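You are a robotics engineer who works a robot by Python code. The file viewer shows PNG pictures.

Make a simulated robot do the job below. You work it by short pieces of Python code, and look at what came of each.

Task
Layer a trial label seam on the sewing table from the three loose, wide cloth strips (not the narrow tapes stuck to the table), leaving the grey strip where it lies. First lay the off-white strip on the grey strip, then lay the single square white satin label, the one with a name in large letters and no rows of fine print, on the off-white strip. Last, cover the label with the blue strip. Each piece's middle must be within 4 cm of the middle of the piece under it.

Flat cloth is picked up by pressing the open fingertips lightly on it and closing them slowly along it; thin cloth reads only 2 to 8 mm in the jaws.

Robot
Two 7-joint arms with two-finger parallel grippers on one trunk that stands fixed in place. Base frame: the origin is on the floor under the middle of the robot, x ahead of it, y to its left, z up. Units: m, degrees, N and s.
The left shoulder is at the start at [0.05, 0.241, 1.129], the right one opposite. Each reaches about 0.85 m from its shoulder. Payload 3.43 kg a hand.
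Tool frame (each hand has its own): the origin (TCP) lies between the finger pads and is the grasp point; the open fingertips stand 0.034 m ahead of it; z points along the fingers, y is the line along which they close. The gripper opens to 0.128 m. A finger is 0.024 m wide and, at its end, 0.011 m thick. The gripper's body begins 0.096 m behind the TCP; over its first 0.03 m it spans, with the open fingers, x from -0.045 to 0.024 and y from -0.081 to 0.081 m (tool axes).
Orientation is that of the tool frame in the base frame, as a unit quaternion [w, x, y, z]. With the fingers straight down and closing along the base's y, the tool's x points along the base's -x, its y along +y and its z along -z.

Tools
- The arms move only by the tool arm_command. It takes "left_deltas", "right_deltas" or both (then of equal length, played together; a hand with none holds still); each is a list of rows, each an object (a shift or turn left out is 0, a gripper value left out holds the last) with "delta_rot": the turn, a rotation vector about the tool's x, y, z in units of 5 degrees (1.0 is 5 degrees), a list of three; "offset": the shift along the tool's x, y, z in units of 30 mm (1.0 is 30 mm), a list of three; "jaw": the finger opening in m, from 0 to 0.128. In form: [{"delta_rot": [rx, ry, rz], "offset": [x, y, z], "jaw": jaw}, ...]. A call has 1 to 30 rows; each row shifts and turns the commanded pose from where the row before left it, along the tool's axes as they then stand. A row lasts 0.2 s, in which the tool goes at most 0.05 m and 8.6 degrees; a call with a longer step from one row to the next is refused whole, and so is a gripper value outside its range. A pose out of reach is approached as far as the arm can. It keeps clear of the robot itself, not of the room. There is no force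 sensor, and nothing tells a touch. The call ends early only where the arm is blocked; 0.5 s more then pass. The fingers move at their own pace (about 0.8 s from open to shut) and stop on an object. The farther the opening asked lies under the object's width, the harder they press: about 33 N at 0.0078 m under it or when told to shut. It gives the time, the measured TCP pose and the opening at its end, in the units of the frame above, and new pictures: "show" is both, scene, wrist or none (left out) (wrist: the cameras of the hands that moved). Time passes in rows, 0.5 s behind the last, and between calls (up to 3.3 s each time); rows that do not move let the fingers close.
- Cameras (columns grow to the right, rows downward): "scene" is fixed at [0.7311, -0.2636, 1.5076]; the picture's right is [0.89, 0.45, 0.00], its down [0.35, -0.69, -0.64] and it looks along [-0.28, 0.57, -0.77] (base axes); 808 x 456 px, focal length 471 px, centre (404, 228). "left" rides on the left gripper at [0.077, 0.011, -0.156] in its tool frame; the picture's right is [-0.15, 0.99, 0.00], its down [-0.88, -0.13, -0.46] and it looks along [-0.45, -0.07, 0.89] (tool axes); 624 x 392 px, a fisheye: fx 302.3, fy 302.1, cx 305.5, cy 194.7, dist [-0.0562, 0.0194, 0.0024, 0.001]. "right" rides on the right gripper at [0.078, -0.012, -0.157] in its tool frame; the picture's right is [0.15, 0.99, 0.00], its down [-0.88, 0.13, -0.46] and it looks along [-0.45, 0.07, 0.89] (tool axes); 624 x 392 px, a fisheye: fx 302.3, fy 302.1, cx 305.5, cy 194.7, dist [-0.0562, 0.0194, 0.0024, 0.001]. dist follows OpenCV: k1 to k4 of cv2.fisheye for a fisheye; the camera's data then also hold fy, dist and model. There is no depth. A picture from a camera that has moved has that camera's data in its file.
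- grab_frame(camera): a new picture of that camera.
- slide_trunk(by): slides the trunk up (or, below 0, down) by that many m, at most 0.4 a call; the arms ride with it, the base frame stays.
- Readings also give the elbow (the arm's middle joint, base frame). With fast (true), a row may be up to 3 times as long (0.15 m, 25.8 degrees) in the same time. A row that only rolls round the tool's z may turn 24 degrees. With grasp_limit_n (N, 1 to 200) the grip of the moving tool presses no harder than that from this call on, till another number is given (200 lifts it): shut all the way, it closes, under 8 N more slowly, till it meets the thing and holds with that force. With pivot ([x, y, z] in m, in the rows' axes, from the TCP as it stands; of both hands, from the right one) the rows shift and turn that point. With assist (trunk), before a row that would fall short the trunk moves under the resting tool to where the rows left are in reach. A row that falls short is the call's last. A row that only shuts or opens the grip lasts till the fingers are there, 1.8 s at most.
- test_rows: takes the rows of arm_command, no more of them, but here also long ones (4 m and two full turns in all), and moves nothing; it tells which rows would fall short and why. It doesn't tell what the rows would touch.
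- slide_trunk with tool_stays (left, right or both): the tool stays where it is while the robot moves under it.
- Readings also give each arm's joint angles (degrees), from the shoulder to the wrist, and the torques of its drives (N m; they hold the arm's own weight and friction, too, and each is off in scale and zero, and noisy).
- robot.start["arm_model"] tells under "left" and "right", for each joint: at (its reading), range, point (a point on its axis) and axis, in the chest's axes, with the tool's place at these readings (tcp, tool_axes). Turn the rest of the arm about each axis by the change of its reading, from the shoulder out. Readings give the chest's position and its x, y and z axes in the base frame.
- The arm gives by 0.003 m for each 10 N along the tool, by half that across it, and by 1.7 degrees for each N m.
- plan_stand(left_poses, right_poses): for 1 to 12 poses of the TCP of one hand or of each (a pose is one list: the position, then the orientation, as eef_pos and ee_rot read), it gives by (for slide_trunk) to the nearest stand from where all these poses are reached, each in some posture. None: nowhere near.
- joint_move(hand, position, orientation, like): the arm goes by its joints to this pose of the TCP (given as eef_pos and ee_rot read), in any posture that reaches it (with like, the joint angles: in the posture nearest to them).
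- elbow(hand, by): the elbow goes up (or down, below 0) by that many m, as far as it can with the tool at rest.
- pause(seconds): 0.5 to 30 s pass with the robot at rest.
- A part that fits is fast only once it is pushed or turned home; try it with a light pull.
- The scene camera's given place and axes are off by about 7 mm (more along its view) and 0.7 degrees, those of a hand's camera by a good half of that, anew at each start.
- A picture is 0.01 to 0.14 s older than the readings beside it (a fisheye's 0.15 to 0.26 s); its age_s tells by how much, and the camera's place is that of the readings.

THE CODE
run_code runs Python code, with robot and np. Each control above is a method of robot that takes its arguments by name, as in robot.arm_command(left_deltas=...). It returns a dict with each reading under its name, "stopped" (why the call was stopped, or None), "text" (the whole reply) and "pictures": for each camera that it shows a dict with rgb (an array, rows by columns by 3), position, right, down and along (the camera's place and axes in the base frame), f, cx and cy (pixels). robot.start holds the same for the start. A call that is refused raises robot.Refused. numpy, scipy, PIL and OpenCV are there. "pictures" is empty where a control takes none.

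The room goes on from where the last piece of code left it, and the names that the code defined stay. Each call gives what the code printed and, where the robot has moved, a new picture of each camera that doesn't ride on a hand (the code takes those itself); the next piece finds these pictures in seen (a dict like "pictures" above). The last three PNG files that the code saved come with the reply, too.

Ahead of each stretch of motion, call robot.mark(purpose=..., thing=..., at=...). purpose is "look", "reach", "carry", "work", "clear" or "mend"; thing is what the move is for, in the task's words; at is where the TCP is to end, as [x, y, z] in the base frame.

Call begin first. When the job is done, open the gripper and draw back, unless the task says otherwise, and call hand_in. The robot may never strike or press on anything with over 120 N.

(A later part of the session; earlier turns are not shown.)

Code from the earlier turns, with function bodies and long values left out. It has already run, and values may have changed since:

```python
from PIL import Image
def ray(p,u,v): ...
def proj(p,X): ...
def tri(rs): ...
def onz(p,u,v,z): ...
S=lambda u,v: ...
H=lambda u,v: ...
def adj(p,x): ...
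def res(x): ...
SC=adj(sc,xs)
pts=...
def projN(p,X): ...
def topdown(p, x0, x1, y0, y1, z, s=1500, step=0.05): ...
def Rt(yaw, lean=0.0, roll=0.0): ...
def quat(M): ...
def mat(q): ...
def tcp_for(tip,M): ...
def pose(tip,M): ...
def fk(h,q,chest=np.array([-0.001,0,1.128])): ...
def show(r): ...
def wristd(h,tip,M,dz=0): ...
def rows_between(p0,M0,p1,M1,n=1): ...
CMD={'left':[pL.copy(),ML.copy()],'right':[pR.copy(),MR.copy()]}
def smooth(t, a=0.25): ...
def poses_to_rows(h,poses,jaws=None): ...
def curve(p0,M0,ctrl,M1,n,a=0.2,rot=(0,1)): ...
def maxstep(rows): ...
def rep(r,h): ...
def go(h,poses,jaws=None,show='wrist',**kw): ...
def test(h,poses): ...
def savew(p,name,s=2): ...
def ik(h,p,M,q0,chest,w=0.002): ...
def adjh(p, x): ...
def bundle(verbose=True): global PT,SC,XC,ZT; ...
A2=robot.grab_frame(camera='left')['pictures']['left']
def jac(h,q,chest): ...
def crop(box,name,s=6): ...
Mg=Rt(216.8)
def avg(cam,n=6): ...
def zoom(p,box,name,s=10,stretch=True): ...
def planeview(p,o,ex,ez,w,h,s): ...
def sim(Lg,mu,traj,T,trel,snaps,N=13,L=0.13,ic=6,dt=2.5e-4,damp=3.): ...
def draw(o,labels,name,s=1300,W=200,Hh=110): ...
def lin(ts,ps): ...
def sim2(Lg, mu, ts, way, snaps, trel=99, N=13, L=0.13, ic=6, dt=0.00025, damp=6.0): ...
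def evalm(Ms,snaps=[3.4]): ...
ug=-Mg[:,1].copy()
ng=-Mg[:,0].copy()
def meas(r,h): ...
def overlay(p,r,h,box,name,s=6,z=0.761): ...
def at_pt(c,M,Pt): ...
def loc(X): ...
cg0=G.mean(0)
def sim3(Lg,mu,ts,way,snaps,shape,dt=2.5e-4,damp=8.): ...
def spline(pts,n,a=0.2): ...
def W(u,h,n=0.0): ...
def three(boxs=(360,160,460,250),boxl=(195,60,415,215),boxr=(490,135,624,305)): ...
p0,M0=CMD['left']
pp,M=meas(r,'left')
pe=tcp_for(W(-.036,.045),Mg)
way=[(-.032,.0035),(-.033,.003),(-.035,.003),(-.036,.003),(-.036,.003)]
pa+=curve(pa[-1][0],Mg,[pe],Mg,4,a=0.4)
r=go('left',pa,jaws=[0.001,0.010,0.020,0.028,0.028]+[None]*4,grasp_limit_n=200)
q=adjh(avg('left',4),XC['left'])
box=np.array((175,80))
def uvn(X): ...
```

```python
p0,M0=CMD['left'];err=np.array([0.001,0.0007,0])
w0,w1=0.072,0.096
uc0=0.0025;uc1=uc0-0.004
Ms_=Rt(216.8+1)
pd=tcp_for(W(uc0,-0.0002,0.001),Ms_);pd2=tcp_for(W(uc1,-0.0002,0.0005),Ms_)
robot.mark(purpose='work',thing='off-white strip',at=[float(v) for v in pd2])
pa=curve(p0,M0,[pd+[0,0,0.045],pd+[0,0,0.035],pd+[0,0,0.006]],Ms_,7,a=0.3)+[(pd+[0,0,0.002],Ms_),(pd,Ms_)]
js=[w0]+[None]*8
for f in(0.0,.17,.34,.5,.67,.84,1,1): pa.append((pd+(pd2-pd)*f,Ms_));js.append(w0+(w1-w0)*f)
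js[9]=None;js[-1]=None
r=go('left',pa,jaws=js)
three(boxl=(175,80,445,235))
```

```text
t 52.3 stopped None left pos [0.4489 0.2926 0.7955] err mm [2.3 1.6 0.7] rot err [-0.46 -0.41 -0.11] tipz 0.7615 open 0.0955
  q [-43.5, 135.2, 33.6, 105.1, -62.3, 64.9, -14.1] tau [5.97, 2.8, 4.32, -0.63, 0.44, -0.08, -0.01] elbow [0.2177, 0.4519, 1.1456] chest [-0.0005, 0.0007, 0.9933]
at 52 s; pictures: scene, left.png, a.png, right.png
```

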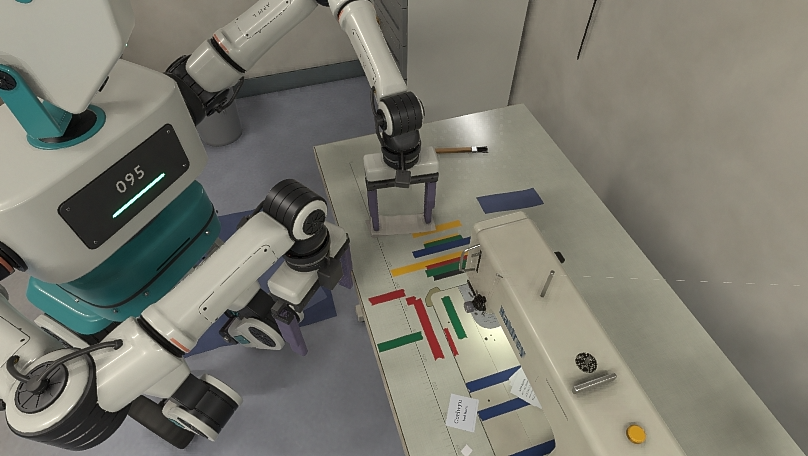

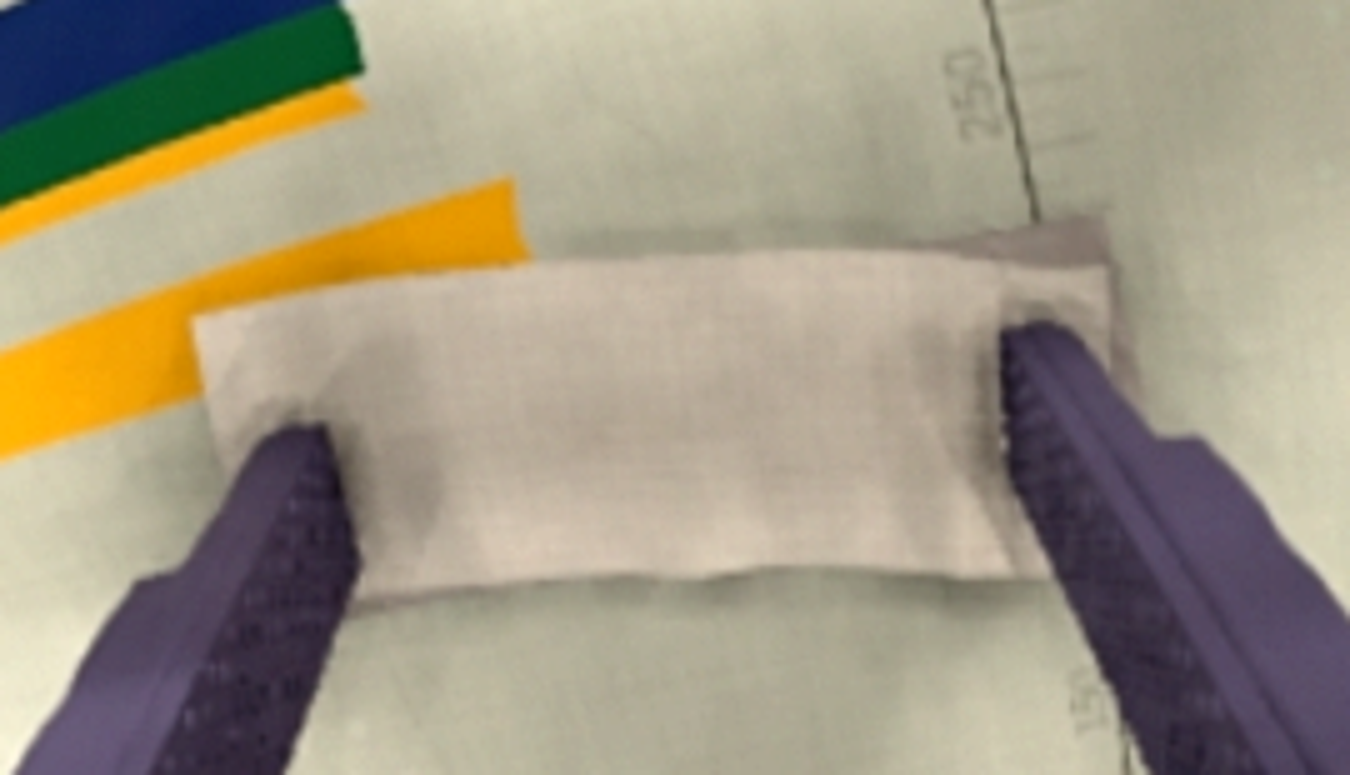

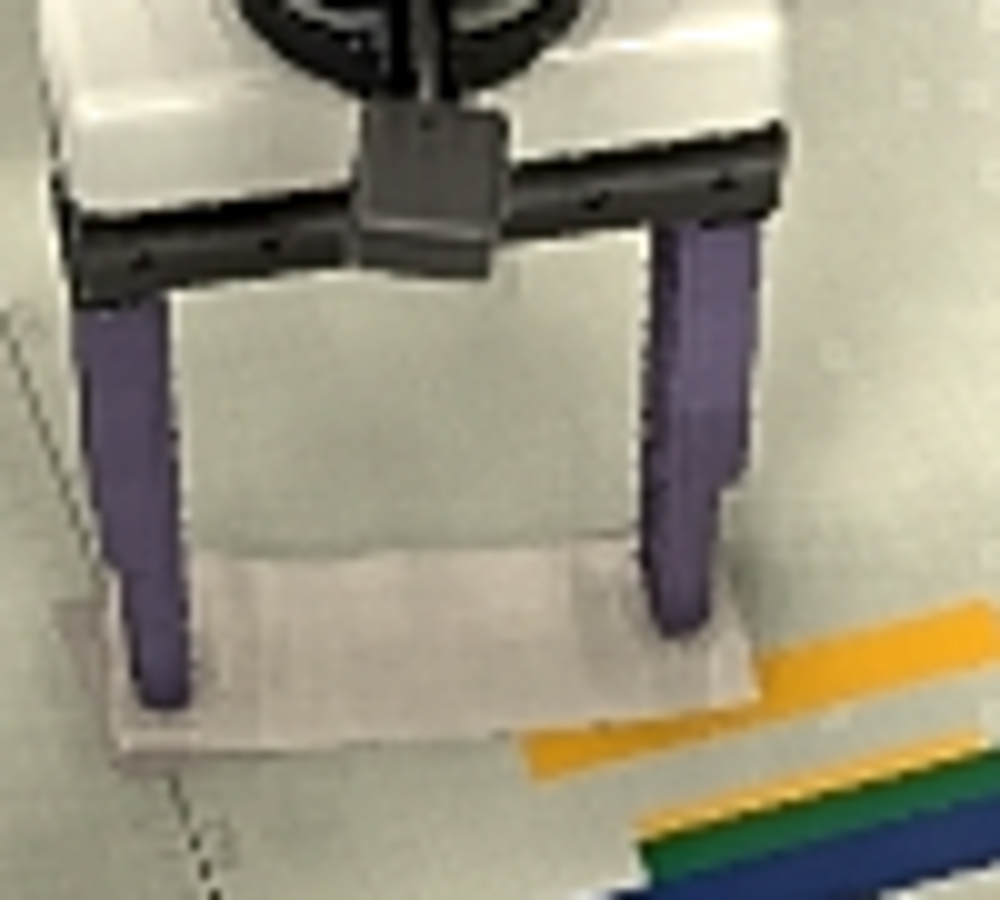

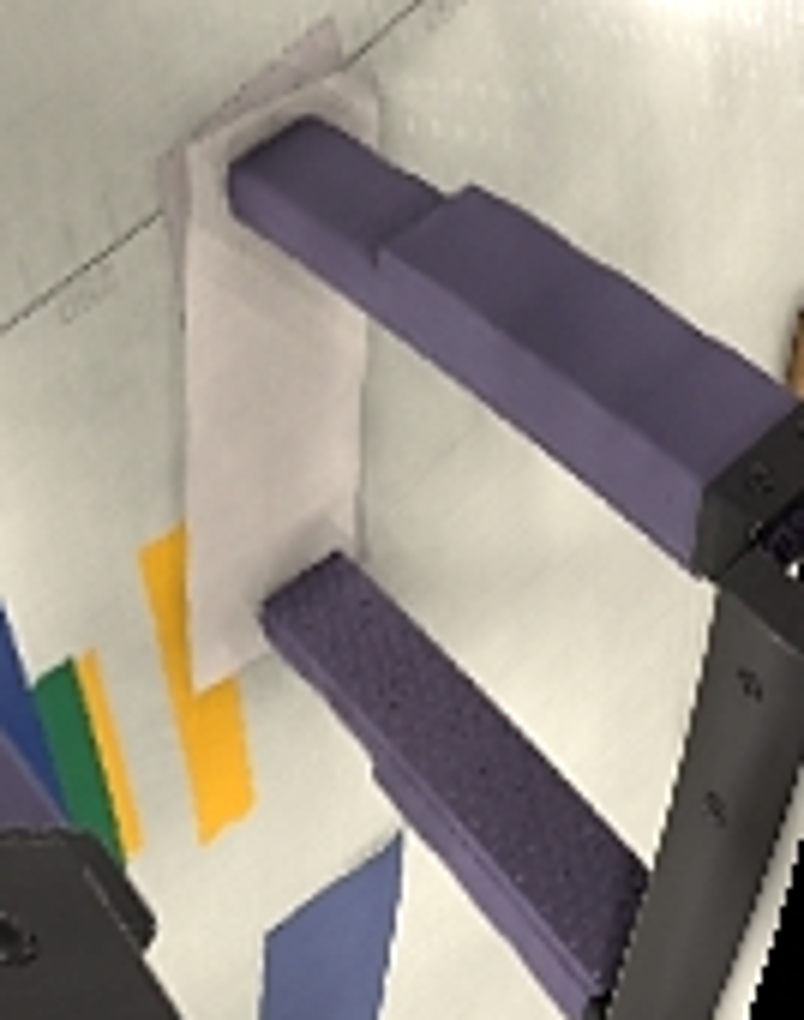

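```python
q=adjh(A2,XC['left'])
Bc=np.array([onz(q,*H(*uv),0.7605) for uv in((784,220),(415,258),(383,130),(766,84))]);e=np.roll(Bc,-1,0)-Bc
print(Bc.round(4),Bc.mean(0),np.linalg.norm(e,axis=1),np.degrees(np.arctan2(e[:,1],e[:,0])))
bn=(Bc[0]+Bc[3])/2
Mb=Rt(222,-5);ub=-Rt(222)[:,1]
gb=bn+0.025*ub
p0,M0=CMD['left']
pe=tcp_for(gb+[-0.004,-0.002,0.045],Mb)
robot.mark(purpose='clear',thing='off-white strip',at=[float(v) for v in pe])
pa=curve(p0,M0,[p0+[0,0,0.07],p0+[0.02,0.02,0.08],pe+[-0.02,-0.02,0.01],pe],Mb,13,a=0.3,rot=(0.2,1))
test('left',pa+[(tcp_for(gb-[0,0,0.001],Mb),Mb)])
r=go('left',pa,jaws=[None]*4+list(np.linspace(0.085,0.027,7))+[None]*2)
rL=r
B1=avg('left',4);savew(B1,'left.png')
zoom(avg('scene',4),(355,195,455,250),'a.png',11)
zoom(avg('right',4),(490,125,624,275),'right.png',6)
```

```text
[[0.5576 0.4315 0.7605]
 [0.6559 0.5134 0.7605]
 [0.6888 0.4791 0.7605]
 [0.5905 0.3975 0.7605]] [0.62319902 0.45536289 0.7605    ] [0.12790914 0.04755264 0.12777434 0.0472849 ] [  39.81905048  -46.0986088  -140.30575183  134.08869693]
(np.float64(0.0462), np.float64(0.9)) every row is in reach
t 55.3 stopped None left pos [0.588  0.4309 0.8374] err mm [ 1.3 -0.5 -2. ] rot err [ 0.02 -0.15  0.06] tipz 0.8035 open 0.0272
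  q [-61.0, 140.8, 39.9, 51.1, -49.6, 78.9, -49.3] tau [10.81, 2.66, 4.41, -2.19, 0.05, -0.19, 0.04] elbow [0.276, 0.4267, 1.1019] chest [0.0006, 0.001, 0.9939]
at 55 s; pictures: scene, left.png, a.png, right.png
```

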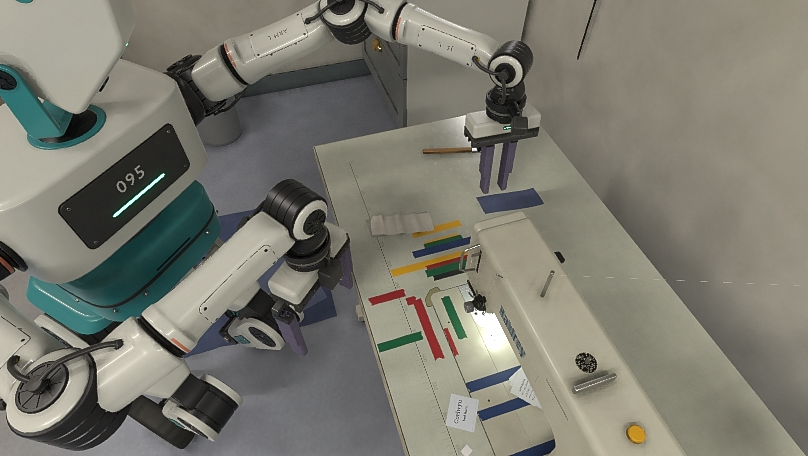

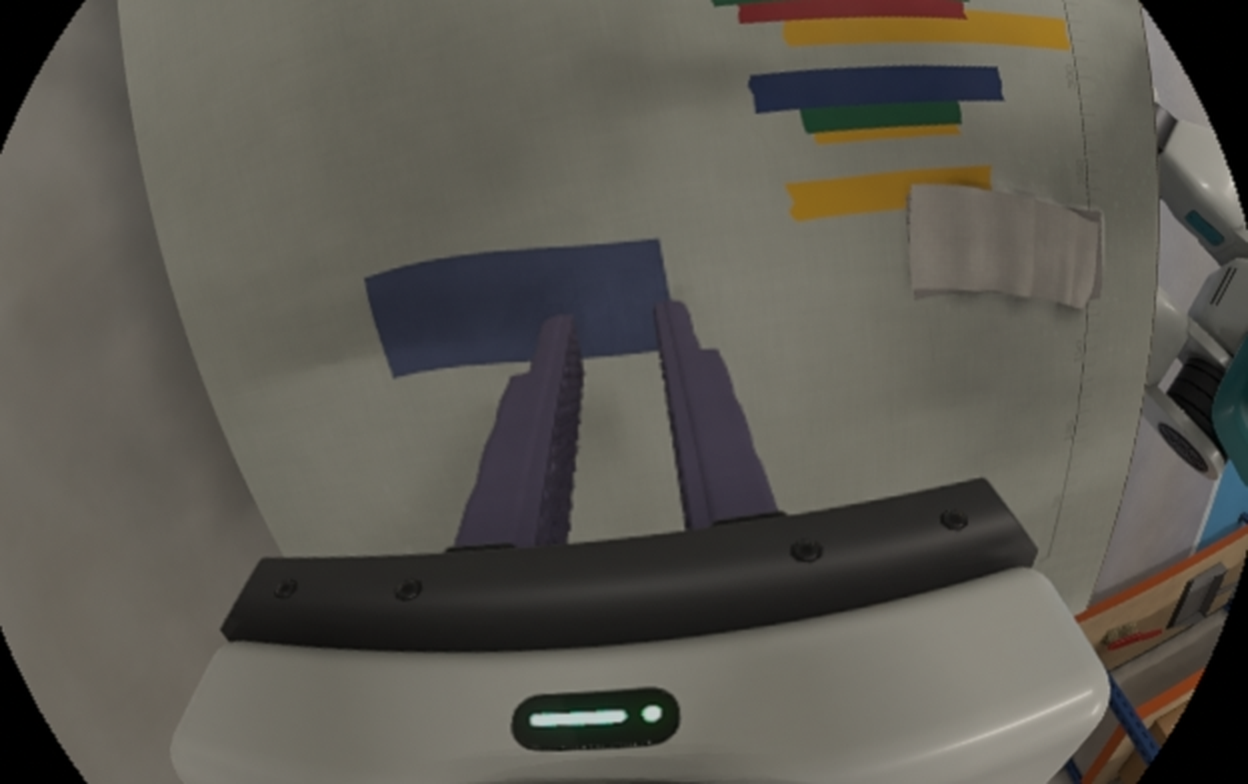

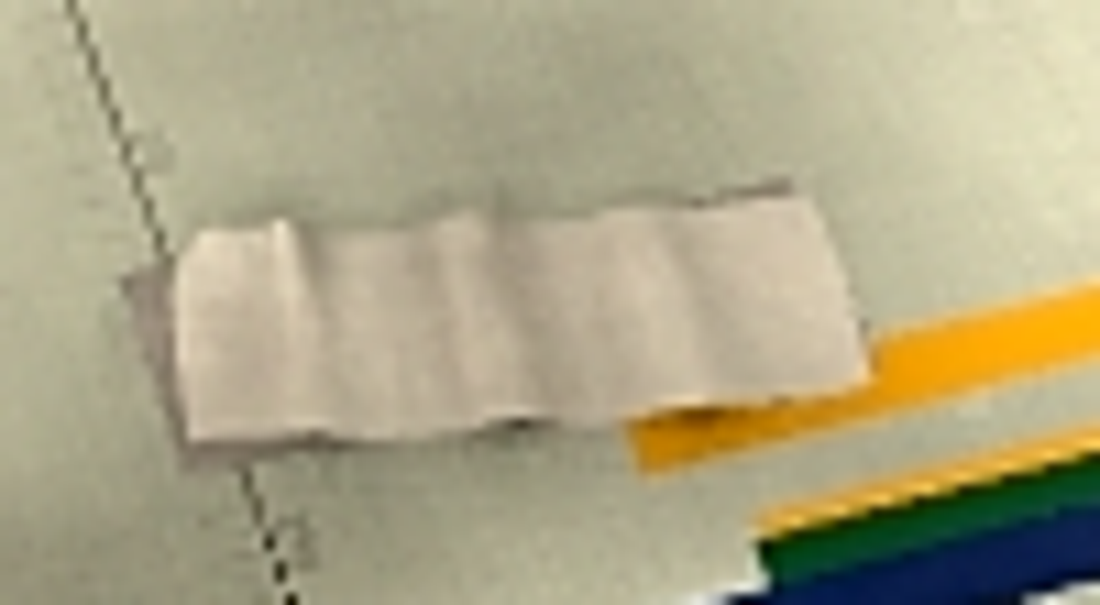

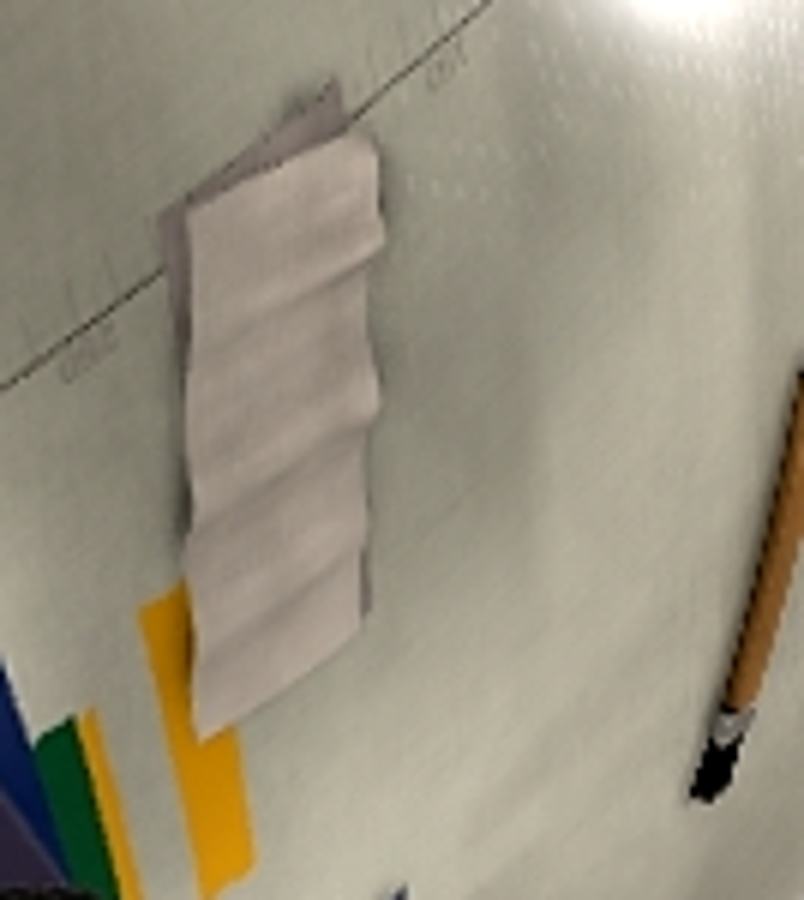

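```python
print(meas(rL,'right')[0],CMD['right'][0],rL['right_joint angles'])
Lc=np.array([onz(SC,*S(*p),0.757) for p in pts['label']]);cl=Lc.mean(0);cl[2]=0.761;e=np.roll(Lc,-1,0)-Lc
print(cl,np.linalg.norm(e,axis=1),np.degrees(np.arctan2(e[:,1],e[:,0])))
Pe=np.array([0.012,0,0.034])
chest=np.array(rL['chest position'])
for lean in(20,23,26):
    Ml=Rt(104,lean);Mp=Rt(127,lean)
    hov=at_pt(cl+[-0.02,-0.005,0.05],Ml,Pe)
    pa=curve(*CMD['right'],[CMD['right'][0]+[0.08,-0.01,0.03],hov[0]],Ml,14,rot=(0,0.85))
    seq=[at_pt(cl-[0,0,0.002],Ml,Pe),hov,at_pt([0.56,0.08,0.82],Rt(112,lean),Pe),at_pt(cg0+[0,0,0.04],Mp,Pe),at_pt(cg0,Mp,Pe)]
    test('right',pa+seq)
    q_=np.array(rL['right_joint angles'])
    for p,M in pa[3::3]+seq:
        q_,e=ik('right',p,M,q_,chest);print('  ',q_.round(0),round(e,3))
```

```text
[0.4405 0.0244 0.8297] [0.4391 0.0253 0.8303] [94.7, 7.3, -82.7, 84.7, -86.1, 98.3, -102.0]
[ 0.70541157 -0.00302297  0.761     ] [0.04300466 0.05073995 0.04331678 0.04969054] [  15.42602822  -76.73143981 -165.9796002   102.87781669]
(np.float64(0.2404), np.float64(15.0)) right hand would fall short: row 15, 18, 19 (row 15: the arm is stretched; short by 0.021 m and 0.0 degrees; no clear posture reaches the last pose from here; it does with the tool turned by [29.0, -5.0, 7.0] degrees about the base axes; with assist the robot looks for a place from which the rows are in reach)
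   [  97.    7.  -83.   78.  -90.   96. -113.] 0.0
   [  97.    6.  -85.   68.  -95.   91. -127.] 0.0
   [  97.    4.  -86.   55.  -98.   84. -140.] 0.0
   [  96.   -5.  -85.   33.  -98.   79. -156.] 0.002
   [  92.  -17.  -85.    8.  -98.   72. -169.] 0.396
   [  96.   -6.  -85.   30.  -98.   79. -158.] 0.002
   [  98.   -0.  -85.   68.  -99.   83. -134.] 0.001
   [ 100.  -23.  -90.   61.  -95.   73. -132.] 3.891
   [  93.  -23.  -90.   61. -102.   73. -131.] 3.826
(np.float64(0.2399), np.float64(15.0)) right hand would fall short: row 18, 19 (row 18: the arm would meet the robot's body; short by 0.094 m and 6.0 degrees; no clear posture reaches the last pose from here; it does with the tool turned by [22.0, 17.0, 12.0] degrees about the base axes; with assist the robot looks for a place from which the rows are in reach)
   [  97.    8.  -83.   79.  -91.   96. -112.] 0.0
   [  97.    7.  -85.   71.  -96.   90. -125.] 0.0
   [  97.    6.  -86.   61. -100.   82. -137.] 0.0
   [  96.   -0.  -86.   43. -100.   77. -150.] 0.001
   [  91.   -8.  -86.   27. -101.   71. -158.] 0.001
   [  96.   -1.  -86.   40. -100.   77. -152.] 0.001
   [  98.    2.  -86.   73. -102.   82. -130.] 0.001
   [ 100.  -23.  -90.   62.  -98.   72. -130.] 3.12
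   [  93.  -23.  -90.   63. -105.   72. -129.] 3.069
(np.float64(0.2394), np.float64(15.0)) right hand would fall short: row 18, 19 (row 18: the arm would meet the robot's body; short by 0.08 m and 5.0 degrees; no clear posture reaches the last pose from here; it does with the tool turned by [14.0, -3.0, 5.0] degrees about the base axes; with assist the robot looks for a place from which the rows are in reach)
   [  97.    8.  -83.   80.  -91.   95. -112.] 0.0
   [  97.    8.  -85.   73.  -97.   89. -123.] 0.0
   [  97.    8.  -86.   66. -102.   80. -134.] 0.0
   [  95.    3.  -86.   50. -103.   75. -146.] 0.001
   [  90.   -2.  -87.   38. -104.   69. -152.] 0.001
   [  95.    3.  -86.   48. -103.   75. -147.] 0.0
   [  97.    4.  -86.   77. -104.   80. -127.] 0.001
   [  99.  -23.  -90.   64. -101.   71. -127.] 2.381
   [  92.  -23.  -90.   65. -109.   71. -126.] 2.344
at 55 s; pictures: scene
```

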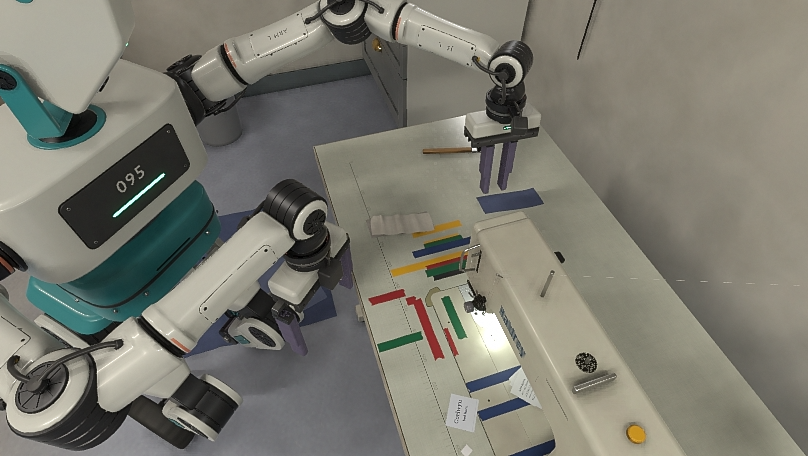

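```python
def tst(h,poses): return robot.test_rows(**{h+'_deltas':poses_to_rows(h,poses)})['text']
q0=np.array(rL['right_joint angles'])
for yaw in(127,135,143,151):
    for lean in(35,40,45,50):
        Mp=Rt(yaw,lean)
        s=tst('right',[at_pt([0.52,0.12,0.83],Rt(yaw-10,lean),Pe),at_pt(cg0+[0,0,0.035],Mp,Pe),at_pt(cg0,Mp,Pe)])
        q_,e=ik('right',*at_pt(cg0,Mp,Pe),q0,chest)
        print('place',yaw,lean,q_.round(0),round(e,2),s[:140])
for yaw in(104,112,120,128):
    for lean in(30,35,40,45):
        Ml=Rt(yaw,lean)
        s=tst('right',[at_pt(cl+[-0.02,-0.005,0.05],Ml,Pe),at_pt(cl,Ml,Pe)])
        q_,e=ik('right',*at_pt(cl,Ml,Pe),q0,chest)
        print('pick',yaw,lean,q_.round(0),round(e,2),s[:140])
```

```text
place 127 35 [  89.  -23.  -90.   70. -121.   71. -119.] 0.39 right hand would fall short: row 2, 3 (row 2: the arm would meet the robot's body; short by 0.04 m and 2.0 degrees; no clear posture reaches
place 127 40 [  93.  -22.  -96.   75. -122.   65. -110.] 0.0 right hand would fall short: row 2, 3 (row 2: the arm would meet the robot's body; short by 0.025 m and 1.0 degrees; no clear posture reache
place 127 45 [  92.  -20.  -98.   80. -130.   65. -104.] 0.0 right hand would fall short: row 2, 3 (row 2: the arm would meet the robot's body; short by 0.015 m and 1.0 degrees; no clear posture reache
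place 127 50 [  91.  -19. -100.   84. -139.   65.  -98.] 0.0 right hand would fall short: row 2, 3 (row 2: the arm would meet the robot's body; short by 0.006 m and 0.0 degrees; no clear posture reache
place 135 35 [  93.  -21.  -94.   70. -113.   63. -126.] 0.0 right hand would fall short: row 2, 3 (row 2: the arm would meet the robot's body; short by 0.021 m and 1.0 degrees; no clear posture reache
place 135 40 [  92.  -18.  -95.   77. -121.   61. -119.] 0.0 right hand would fall short: row 3 (row 3: the arm would meet the robot's body; short by 0.035 m and 0.0 degrees; no clear posture reaches t
place 135 45 [  91.  -16.  -97.   82. -129.   60. -113.] 0.0 every row is in reach
place 135 50 [  89.  -14.  -98.   87. -139.   59. -107.] 0.0 every row is in reach
place 143 35 [  91.  -18.  -92.   71. -111.   60. -137.] 0.0 right hand would fall short: row 2, 3 (row 2: the arm would meet the robot's body; short by 0.006 m and 0.0 degrees; no clear posture reache
place 143 40 [  91.  -15.  -94.   78. -118.   57. -130.] 0.0 every row is in reach
place 143 45 [  89.  -13.  -95.   83. -126.   54. -124.] 0.0 every row is in reach
place 143 50 [  87.  -10.  -96.   88. -136.   53. -118.] 0.0 every row is in reach
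place 151 35 [  90.  -16.  -91.   70. -107.   58. -149.] 0.0 every row is in reach
place 151 40 [  89.  -13.  -92.   77. -113.   54. -143.] 0.0 every row is in reach
place 151 45 [  88.  -10.  -94.   82. -121.   50. -137.] 0.0 every row is in reach
place 151 50 [  86.   -7.  -95.   87. -130.   46. -131.] 0.0 every row is in reach
pick 104 30 [  92.    3.  -92.   48. -105.   65. -144.] 0.0 every row is in reach
pick 104 35 [  91.    7.  -93.   58. -111.   61. -136.] 0.0 every row is in reach
pick 104 40 [  91.   11.  -95.   66. -118.   58. -129.] 0.0 every row is in reach
pick 104 45 [  90.   13.  -96.   72. -126.   55. -121.] 0.0 every row is in reach
pick 112 30 [  91.    5.  -90.   49. -102.   63. -155.] 0.0 every row is in reach
pick 112 35 [  90.    9.  -91.   59. -107.   58. -148.] 0.0 every row is in reach
pick 112 40 [  89.   13.  -93.   66. -114.   54. -141.] 0.0 every row is in reach
pick 112 45 [  88.   16.  -94.   73. -121.   50. -133.] 0.0 every row is in reach
pick 120 30 [  89.    6.  -87.   48.  -99.   63. -167.] 0.0 every row is in reach
pick 120 35 [  88.   11.  -88.   57. -103.   57. -160.] 0.0 every row is in reach
pick 120 40 [  88.   15.  -89.   65. -108.   52. -154.] 0.0 every row is in reach
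pick 120 45 [  87.   19.  -91.   71. -114.   47. -148.] 0.0 every row is in reach
pick 128 30 [  93.    9.  -95.   52.  -90.   58. -172.] 1.36 right hand would fall short: row 2 (row 2: joint 7 at its end (1 is at the shoulder); short by 0.052 m and 1.0 degrees; another posture of t
pick 128 35 [  92.   12.  -96.   56.  -90.   52. -172.] 0.32 right hand would fall short: row 2 (row 2: joint 7 at its end (1 is at the shoulder); short by 0.012 m and 0.0 degrees; another posture of t
pick 128 40 [  85.   16.  -85.   62. -102.   52. -170.] 0.0 every row is in reach
pick 128 45 [  84.   20.  -86.   68. -106.   45. -165.] 0.0 every row is in reach
at 55 s; pictures: scene
```

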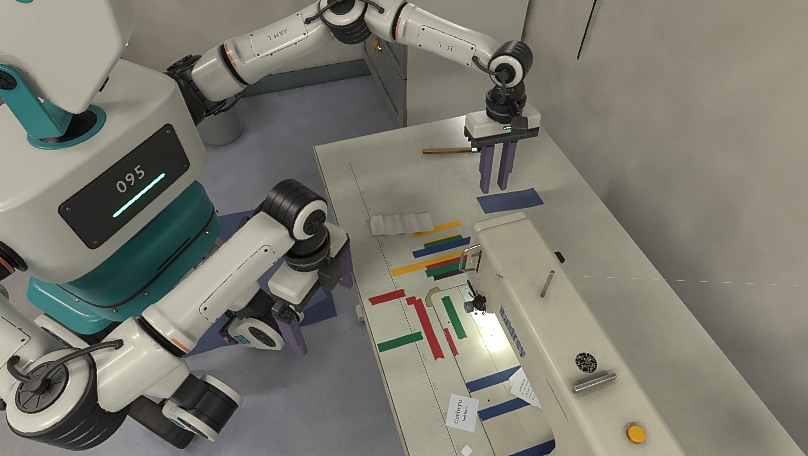

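```python
Ml=Rt(116,39);Mp=Rt(140.5,42.5)
hov=at_pt(cl+[-0.012,-0.006,0.035],Ml,Pe)
pa=curve(*CMD['right'],[CMD['right'][0]+[0.08,-0.01,0.015],hov[0]+[-0.05,-0.01,0.02],hov[0]],Ml,13,a=0.25,rot=(0,0.9))
seq=[at_pt(cl-[0,0,0.003],Ml,Pe),hov,at_pt([0.56,0.10,0.82],Rt(128,41),Pe),at_pt(cg0+[0,0,0.04],Mp,Pe),at_pt(cg0+0.006*ng,Mp,Pe)]
s=tst('right',pa+seq);print(s,maxstep(poses_to_rows('right',pa)))
print(np.array([p+M@Pe for p,M in pa]).round(3))
if s.startswith('every'):
    robot.mark(purpose='reach',thing='white satin label',at=[float(v) for v in at_pt(cl,Ml,Pe)[0]])
    r=go('right',pa,jaws=list(np.linspace(0.118,0.030,10))+[None]*3)
    R1=avg('right',4);savew(R1,'right.png')
    Image.fromarray(topdown(adjh(R1,XC['right']),0.65,0.77,-0.07,0.07,0.758,s=8000,step=0.02)).save('a.png')
```

```text
every row is in reach (np.float64(0.0256), np.float64(5.3))
[[ 0.431  0.025  0.797]
 [ 0.444  0.023  0.798]
 [ 0.465  0.02   0.801]
 [ 0.493  0.015  0.803]
 [ 0.52   0.01   0.805]
 [ 0.548  0.005  0.807]
 [ 0.576 -0.     0.807]
 [ 0.603 -0.005  0.807]
 [ 0.631 -0.008  0.807]
 [ 0.658 -0.01   0.804]
 [ 0.679 -0.011  0.801]
 [ 0.69  -0.01   0.797]
 [ 0.693 -0.009  0.796]]
t 58.3 stopped None right pos [ 0.6839 -0.0145  0.8306] err mm [ 1.3 -0.2  0.6] rot err [0.03 0.16 0.13] tipz 0.8041 open 0.0296
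  q [89.6, 15.9, -85.4, 68.9, -111.1, 59.8, -148.6] tau [16.52, 0.46, 6.71, 0.55, -0.51, -0.69, -0.14] elbow [0.3549, -0.3086, 0.9926] chest [0.0006, 0.001, 0.9939]
at 58 s; pictures: scene, right.png, a.png
```

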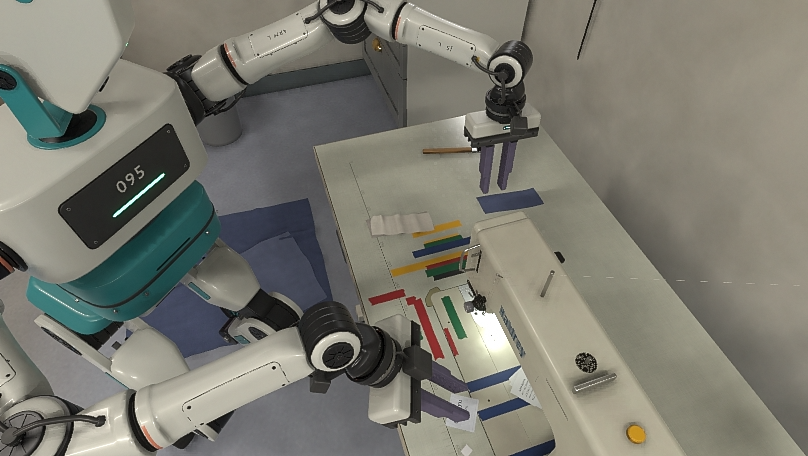

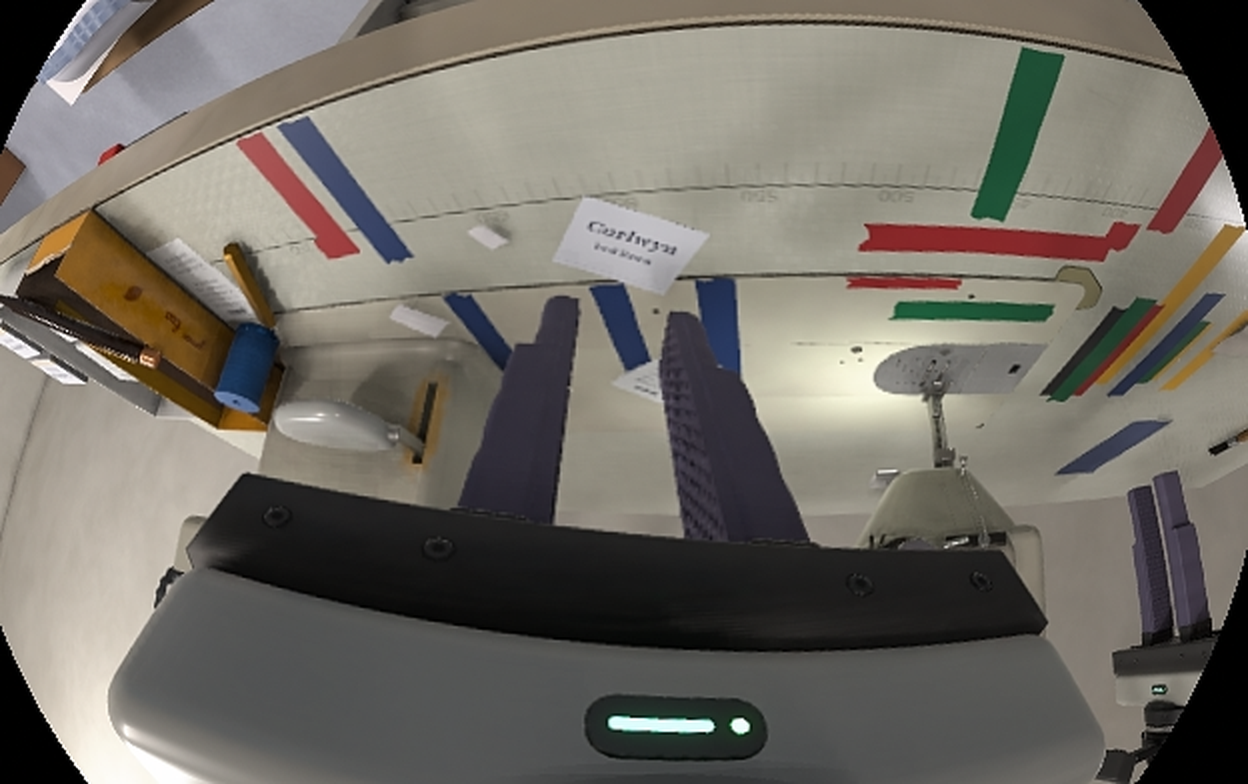

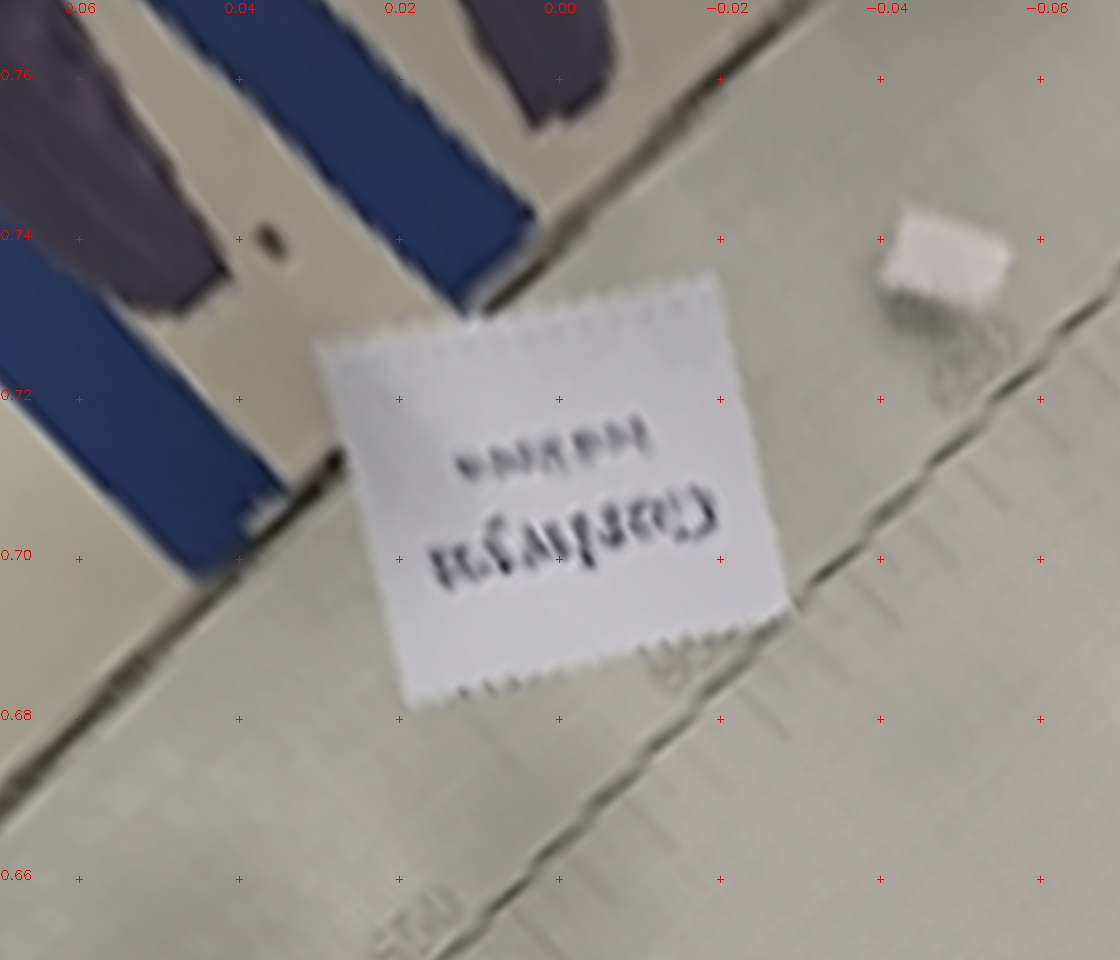

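```python
qr=adjh(R1,XC['right'])
Ls=[tri([ray(SC,*S(*a)),ray(qr,*H(*b))]) for a,b in zip(pts['label'],((711,234),(665,296),(552,260),(584,196)))]
for X,e in Ls:print(X.round(4),np.round(e,4))
for z in(0.757,0.7605):
    Lr=np.array([onz(qr,*H(*b),z) for b in((711,234),(665,296),(552,260),(584,196))]);e=np.roll(Lr,-1,0)-Lr
    print(z,Lr.mean(0).round(4),np.linalg.norm(e,axis=1).round(4),np.degrees(np.arctan2(e[:,1],e[:,0])).round(1))
overlay(R1,r,'right',np.array((240,85,390,205)),'right.png',s=8)
```

```text
[0.6788 0.0156 0.7609] [0.0014 0.0014]
[0.7202 0.0258 0.7635] [0.0012 0.0012]
[ 0.7319 -0.022   0.7604] [0.0012 0.0012]
[ 0.69   -0.0321  0.7611] [0.0018 0.0018]
0.757 [0.7104 0.0015 0.757 ] [0.0477 0.0525 0.0432 0.05  ] [  15.4  -80.8 -167.5  104.1]
0.7605 [ 0.7065 -0.0008  0.7605] [0.0466 0.0512 0.0422 0.0488] [  15.4  -80.8 -167.5  104.1]
at 58 s; pictures: right.png
```

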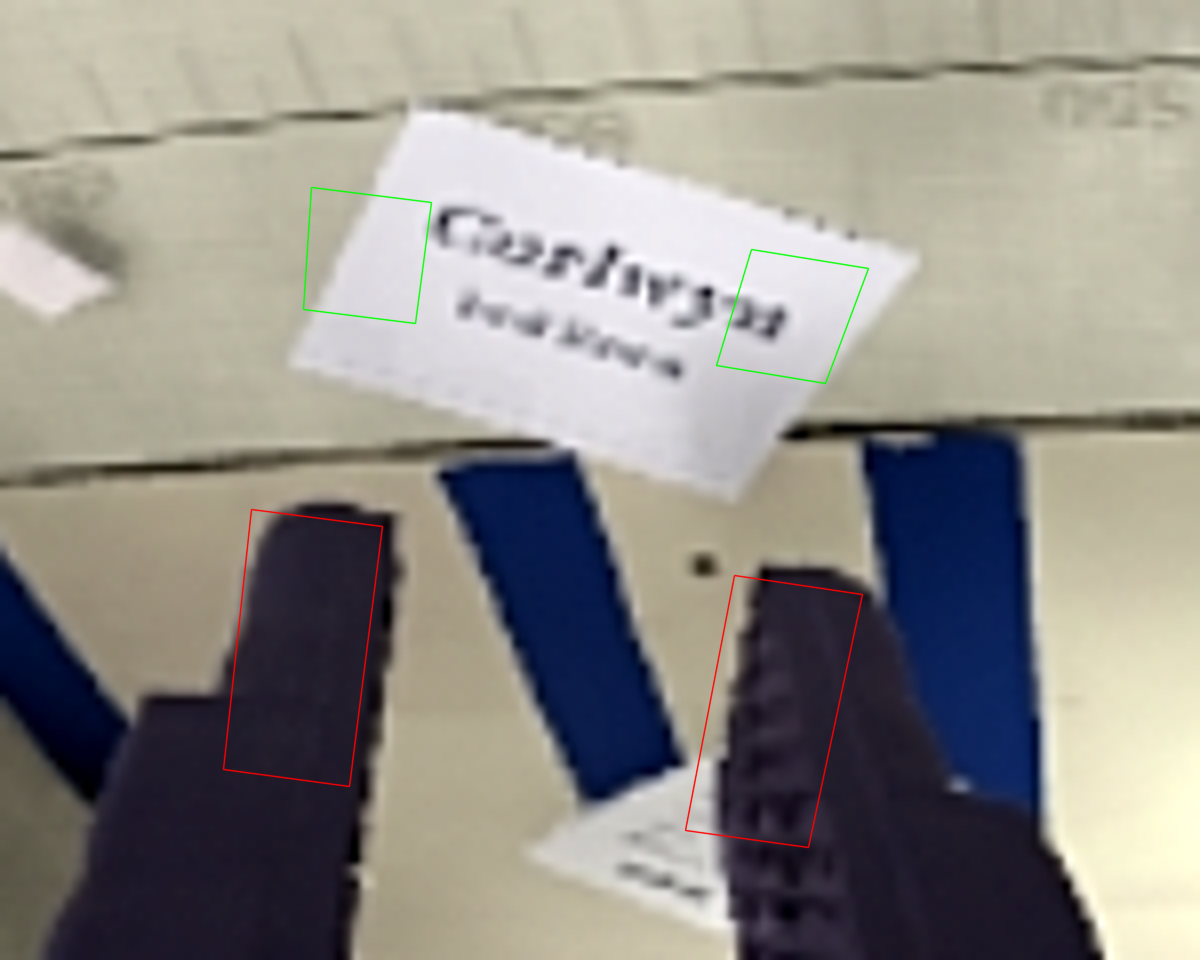

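```python
p0,M0=CMD['right'];pp,M=meas(r,'right');err=pp-p0;rprev=r
fl=np.array([np.cos(np.radians(26)),np.sin(np.radians(26)),0])
gl=np.array([0.706,-0.0025,0.7570])-0.002*fl-[err[0],err[1],0]
a=at_pt(gl+[0,0,0.008],Ml,Pe)
pa=curve(p0,M0,[a[0]+[0,0,0.012],a[0]],Ml,4,a=0.3)+[at_pt(gl+[0,0,0.003],Ml,Pe),at_pt(gl,Ml,Pe)]
r=go('right',pa)
pp,M=meas(r,'right');print('edge',pp+M@Pe)
print(np.array(r['right_joint torques'])-rprev['right_joint torques'],jac('right',r['right_joint angles'],chest)[2].round(2))
zoom(avg('right',4),(240,95,390,215),'right.png',8);zoom(avg('scene',4),(420,370,510,450),'a.png',10)
```

```text
t 60.0 stopped None right pos [ 0.6927 -0.0067  0.7947] err mm [0.7 1.8 3.7] rot err [ 0.11 -0.19  0.13] tipz 0.7684 open 0.0296
  q [86.4, 13.5, -86.9, 64.8, -113.2, 55.5, -149.0] tau [13.05, 0.3, 4.38, 0.56, -0.05, 0.01, -0.18] elbow [0.3571, -0.2948, 0.9782] chest [-0.001, -0.0, 0.9931]
edge [ 0.7036487  -0.00132017  0.76077091]
[-3.47 -0.16 -2.33  0.01  0.46  0.7  -0.04] [ 0.64 -0.01  0.38  0.03 -0.06 -0.13 -0.  ]
at 60 s; pictures: scene, right.png, a.png
```

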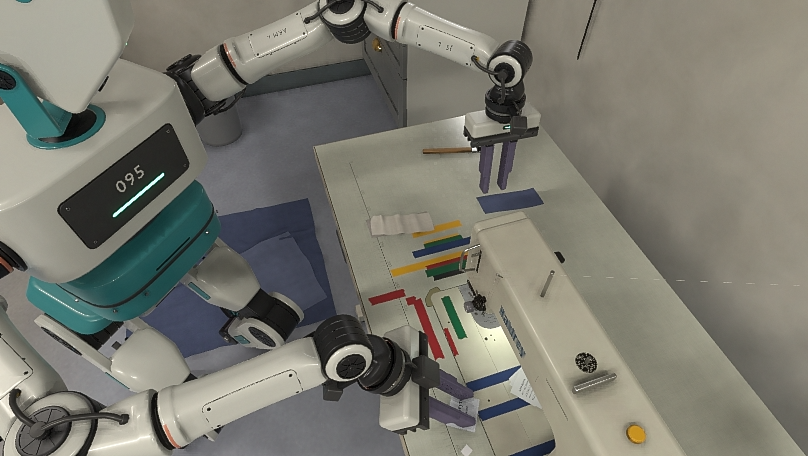

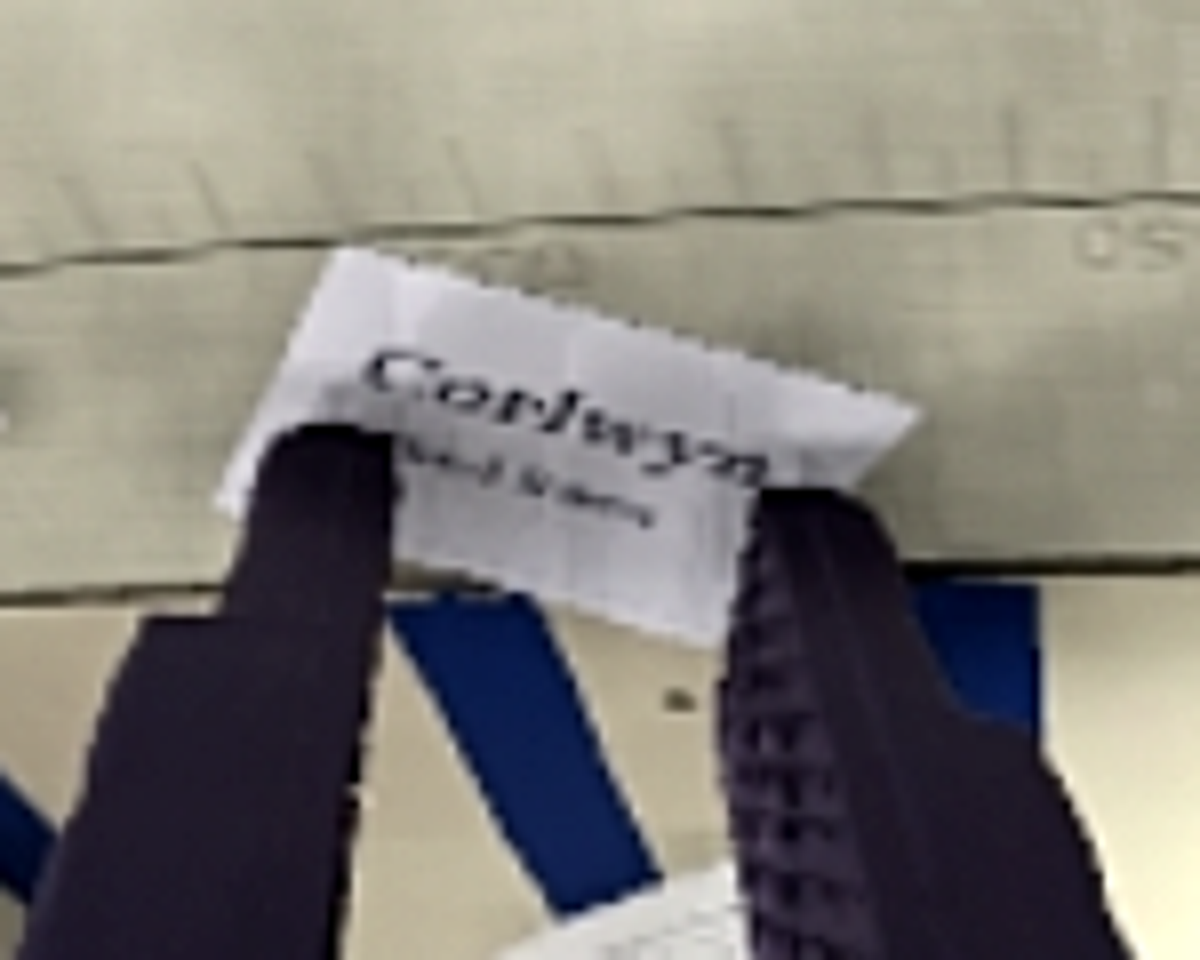

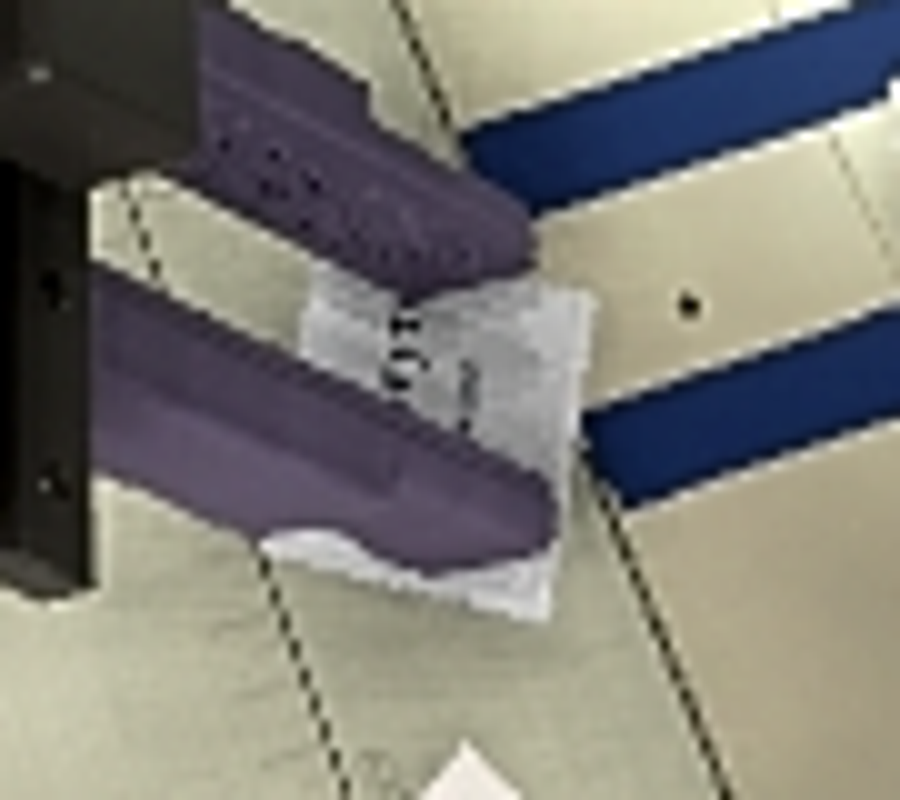

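```python
p0,M0=CMD['right']
js=[0.026,0.0225,0.019,0.0155,0.012,0.0085,0.005,0.0006,0.0006,0.0006]
pa=[(p0+[0,0,0.00005*(i+1)],M0) for i in range(len(js))]
r=go('right',pa,jaws=js)
zoom(avg('right',4),(250,105,370,205),'right.png',9);zoom(avg('scene',4),(430,380,500,440),'a.png',13)
```

```text
t 63.2 stopped None right pos [ 0.6927 -0.007   0.7947] err mm [0.7 1.5 3.2] rot err [ 0.15 -0.22  0.4 ] tipz 0.7684 open 0.0017
  q [86.4, 13.6, -86.9, 64.8, -112.9, 55.5, -149.4] tau [12.94, 0.58, 4.04, 0.25, 0.02, 0.29, -0.19] elbow [0.3533, -0.2968, 0.9744] chest [-0.0009, 0.0001, 0.9929]
at 63 s; pictures: scene, right.png, a.png
```

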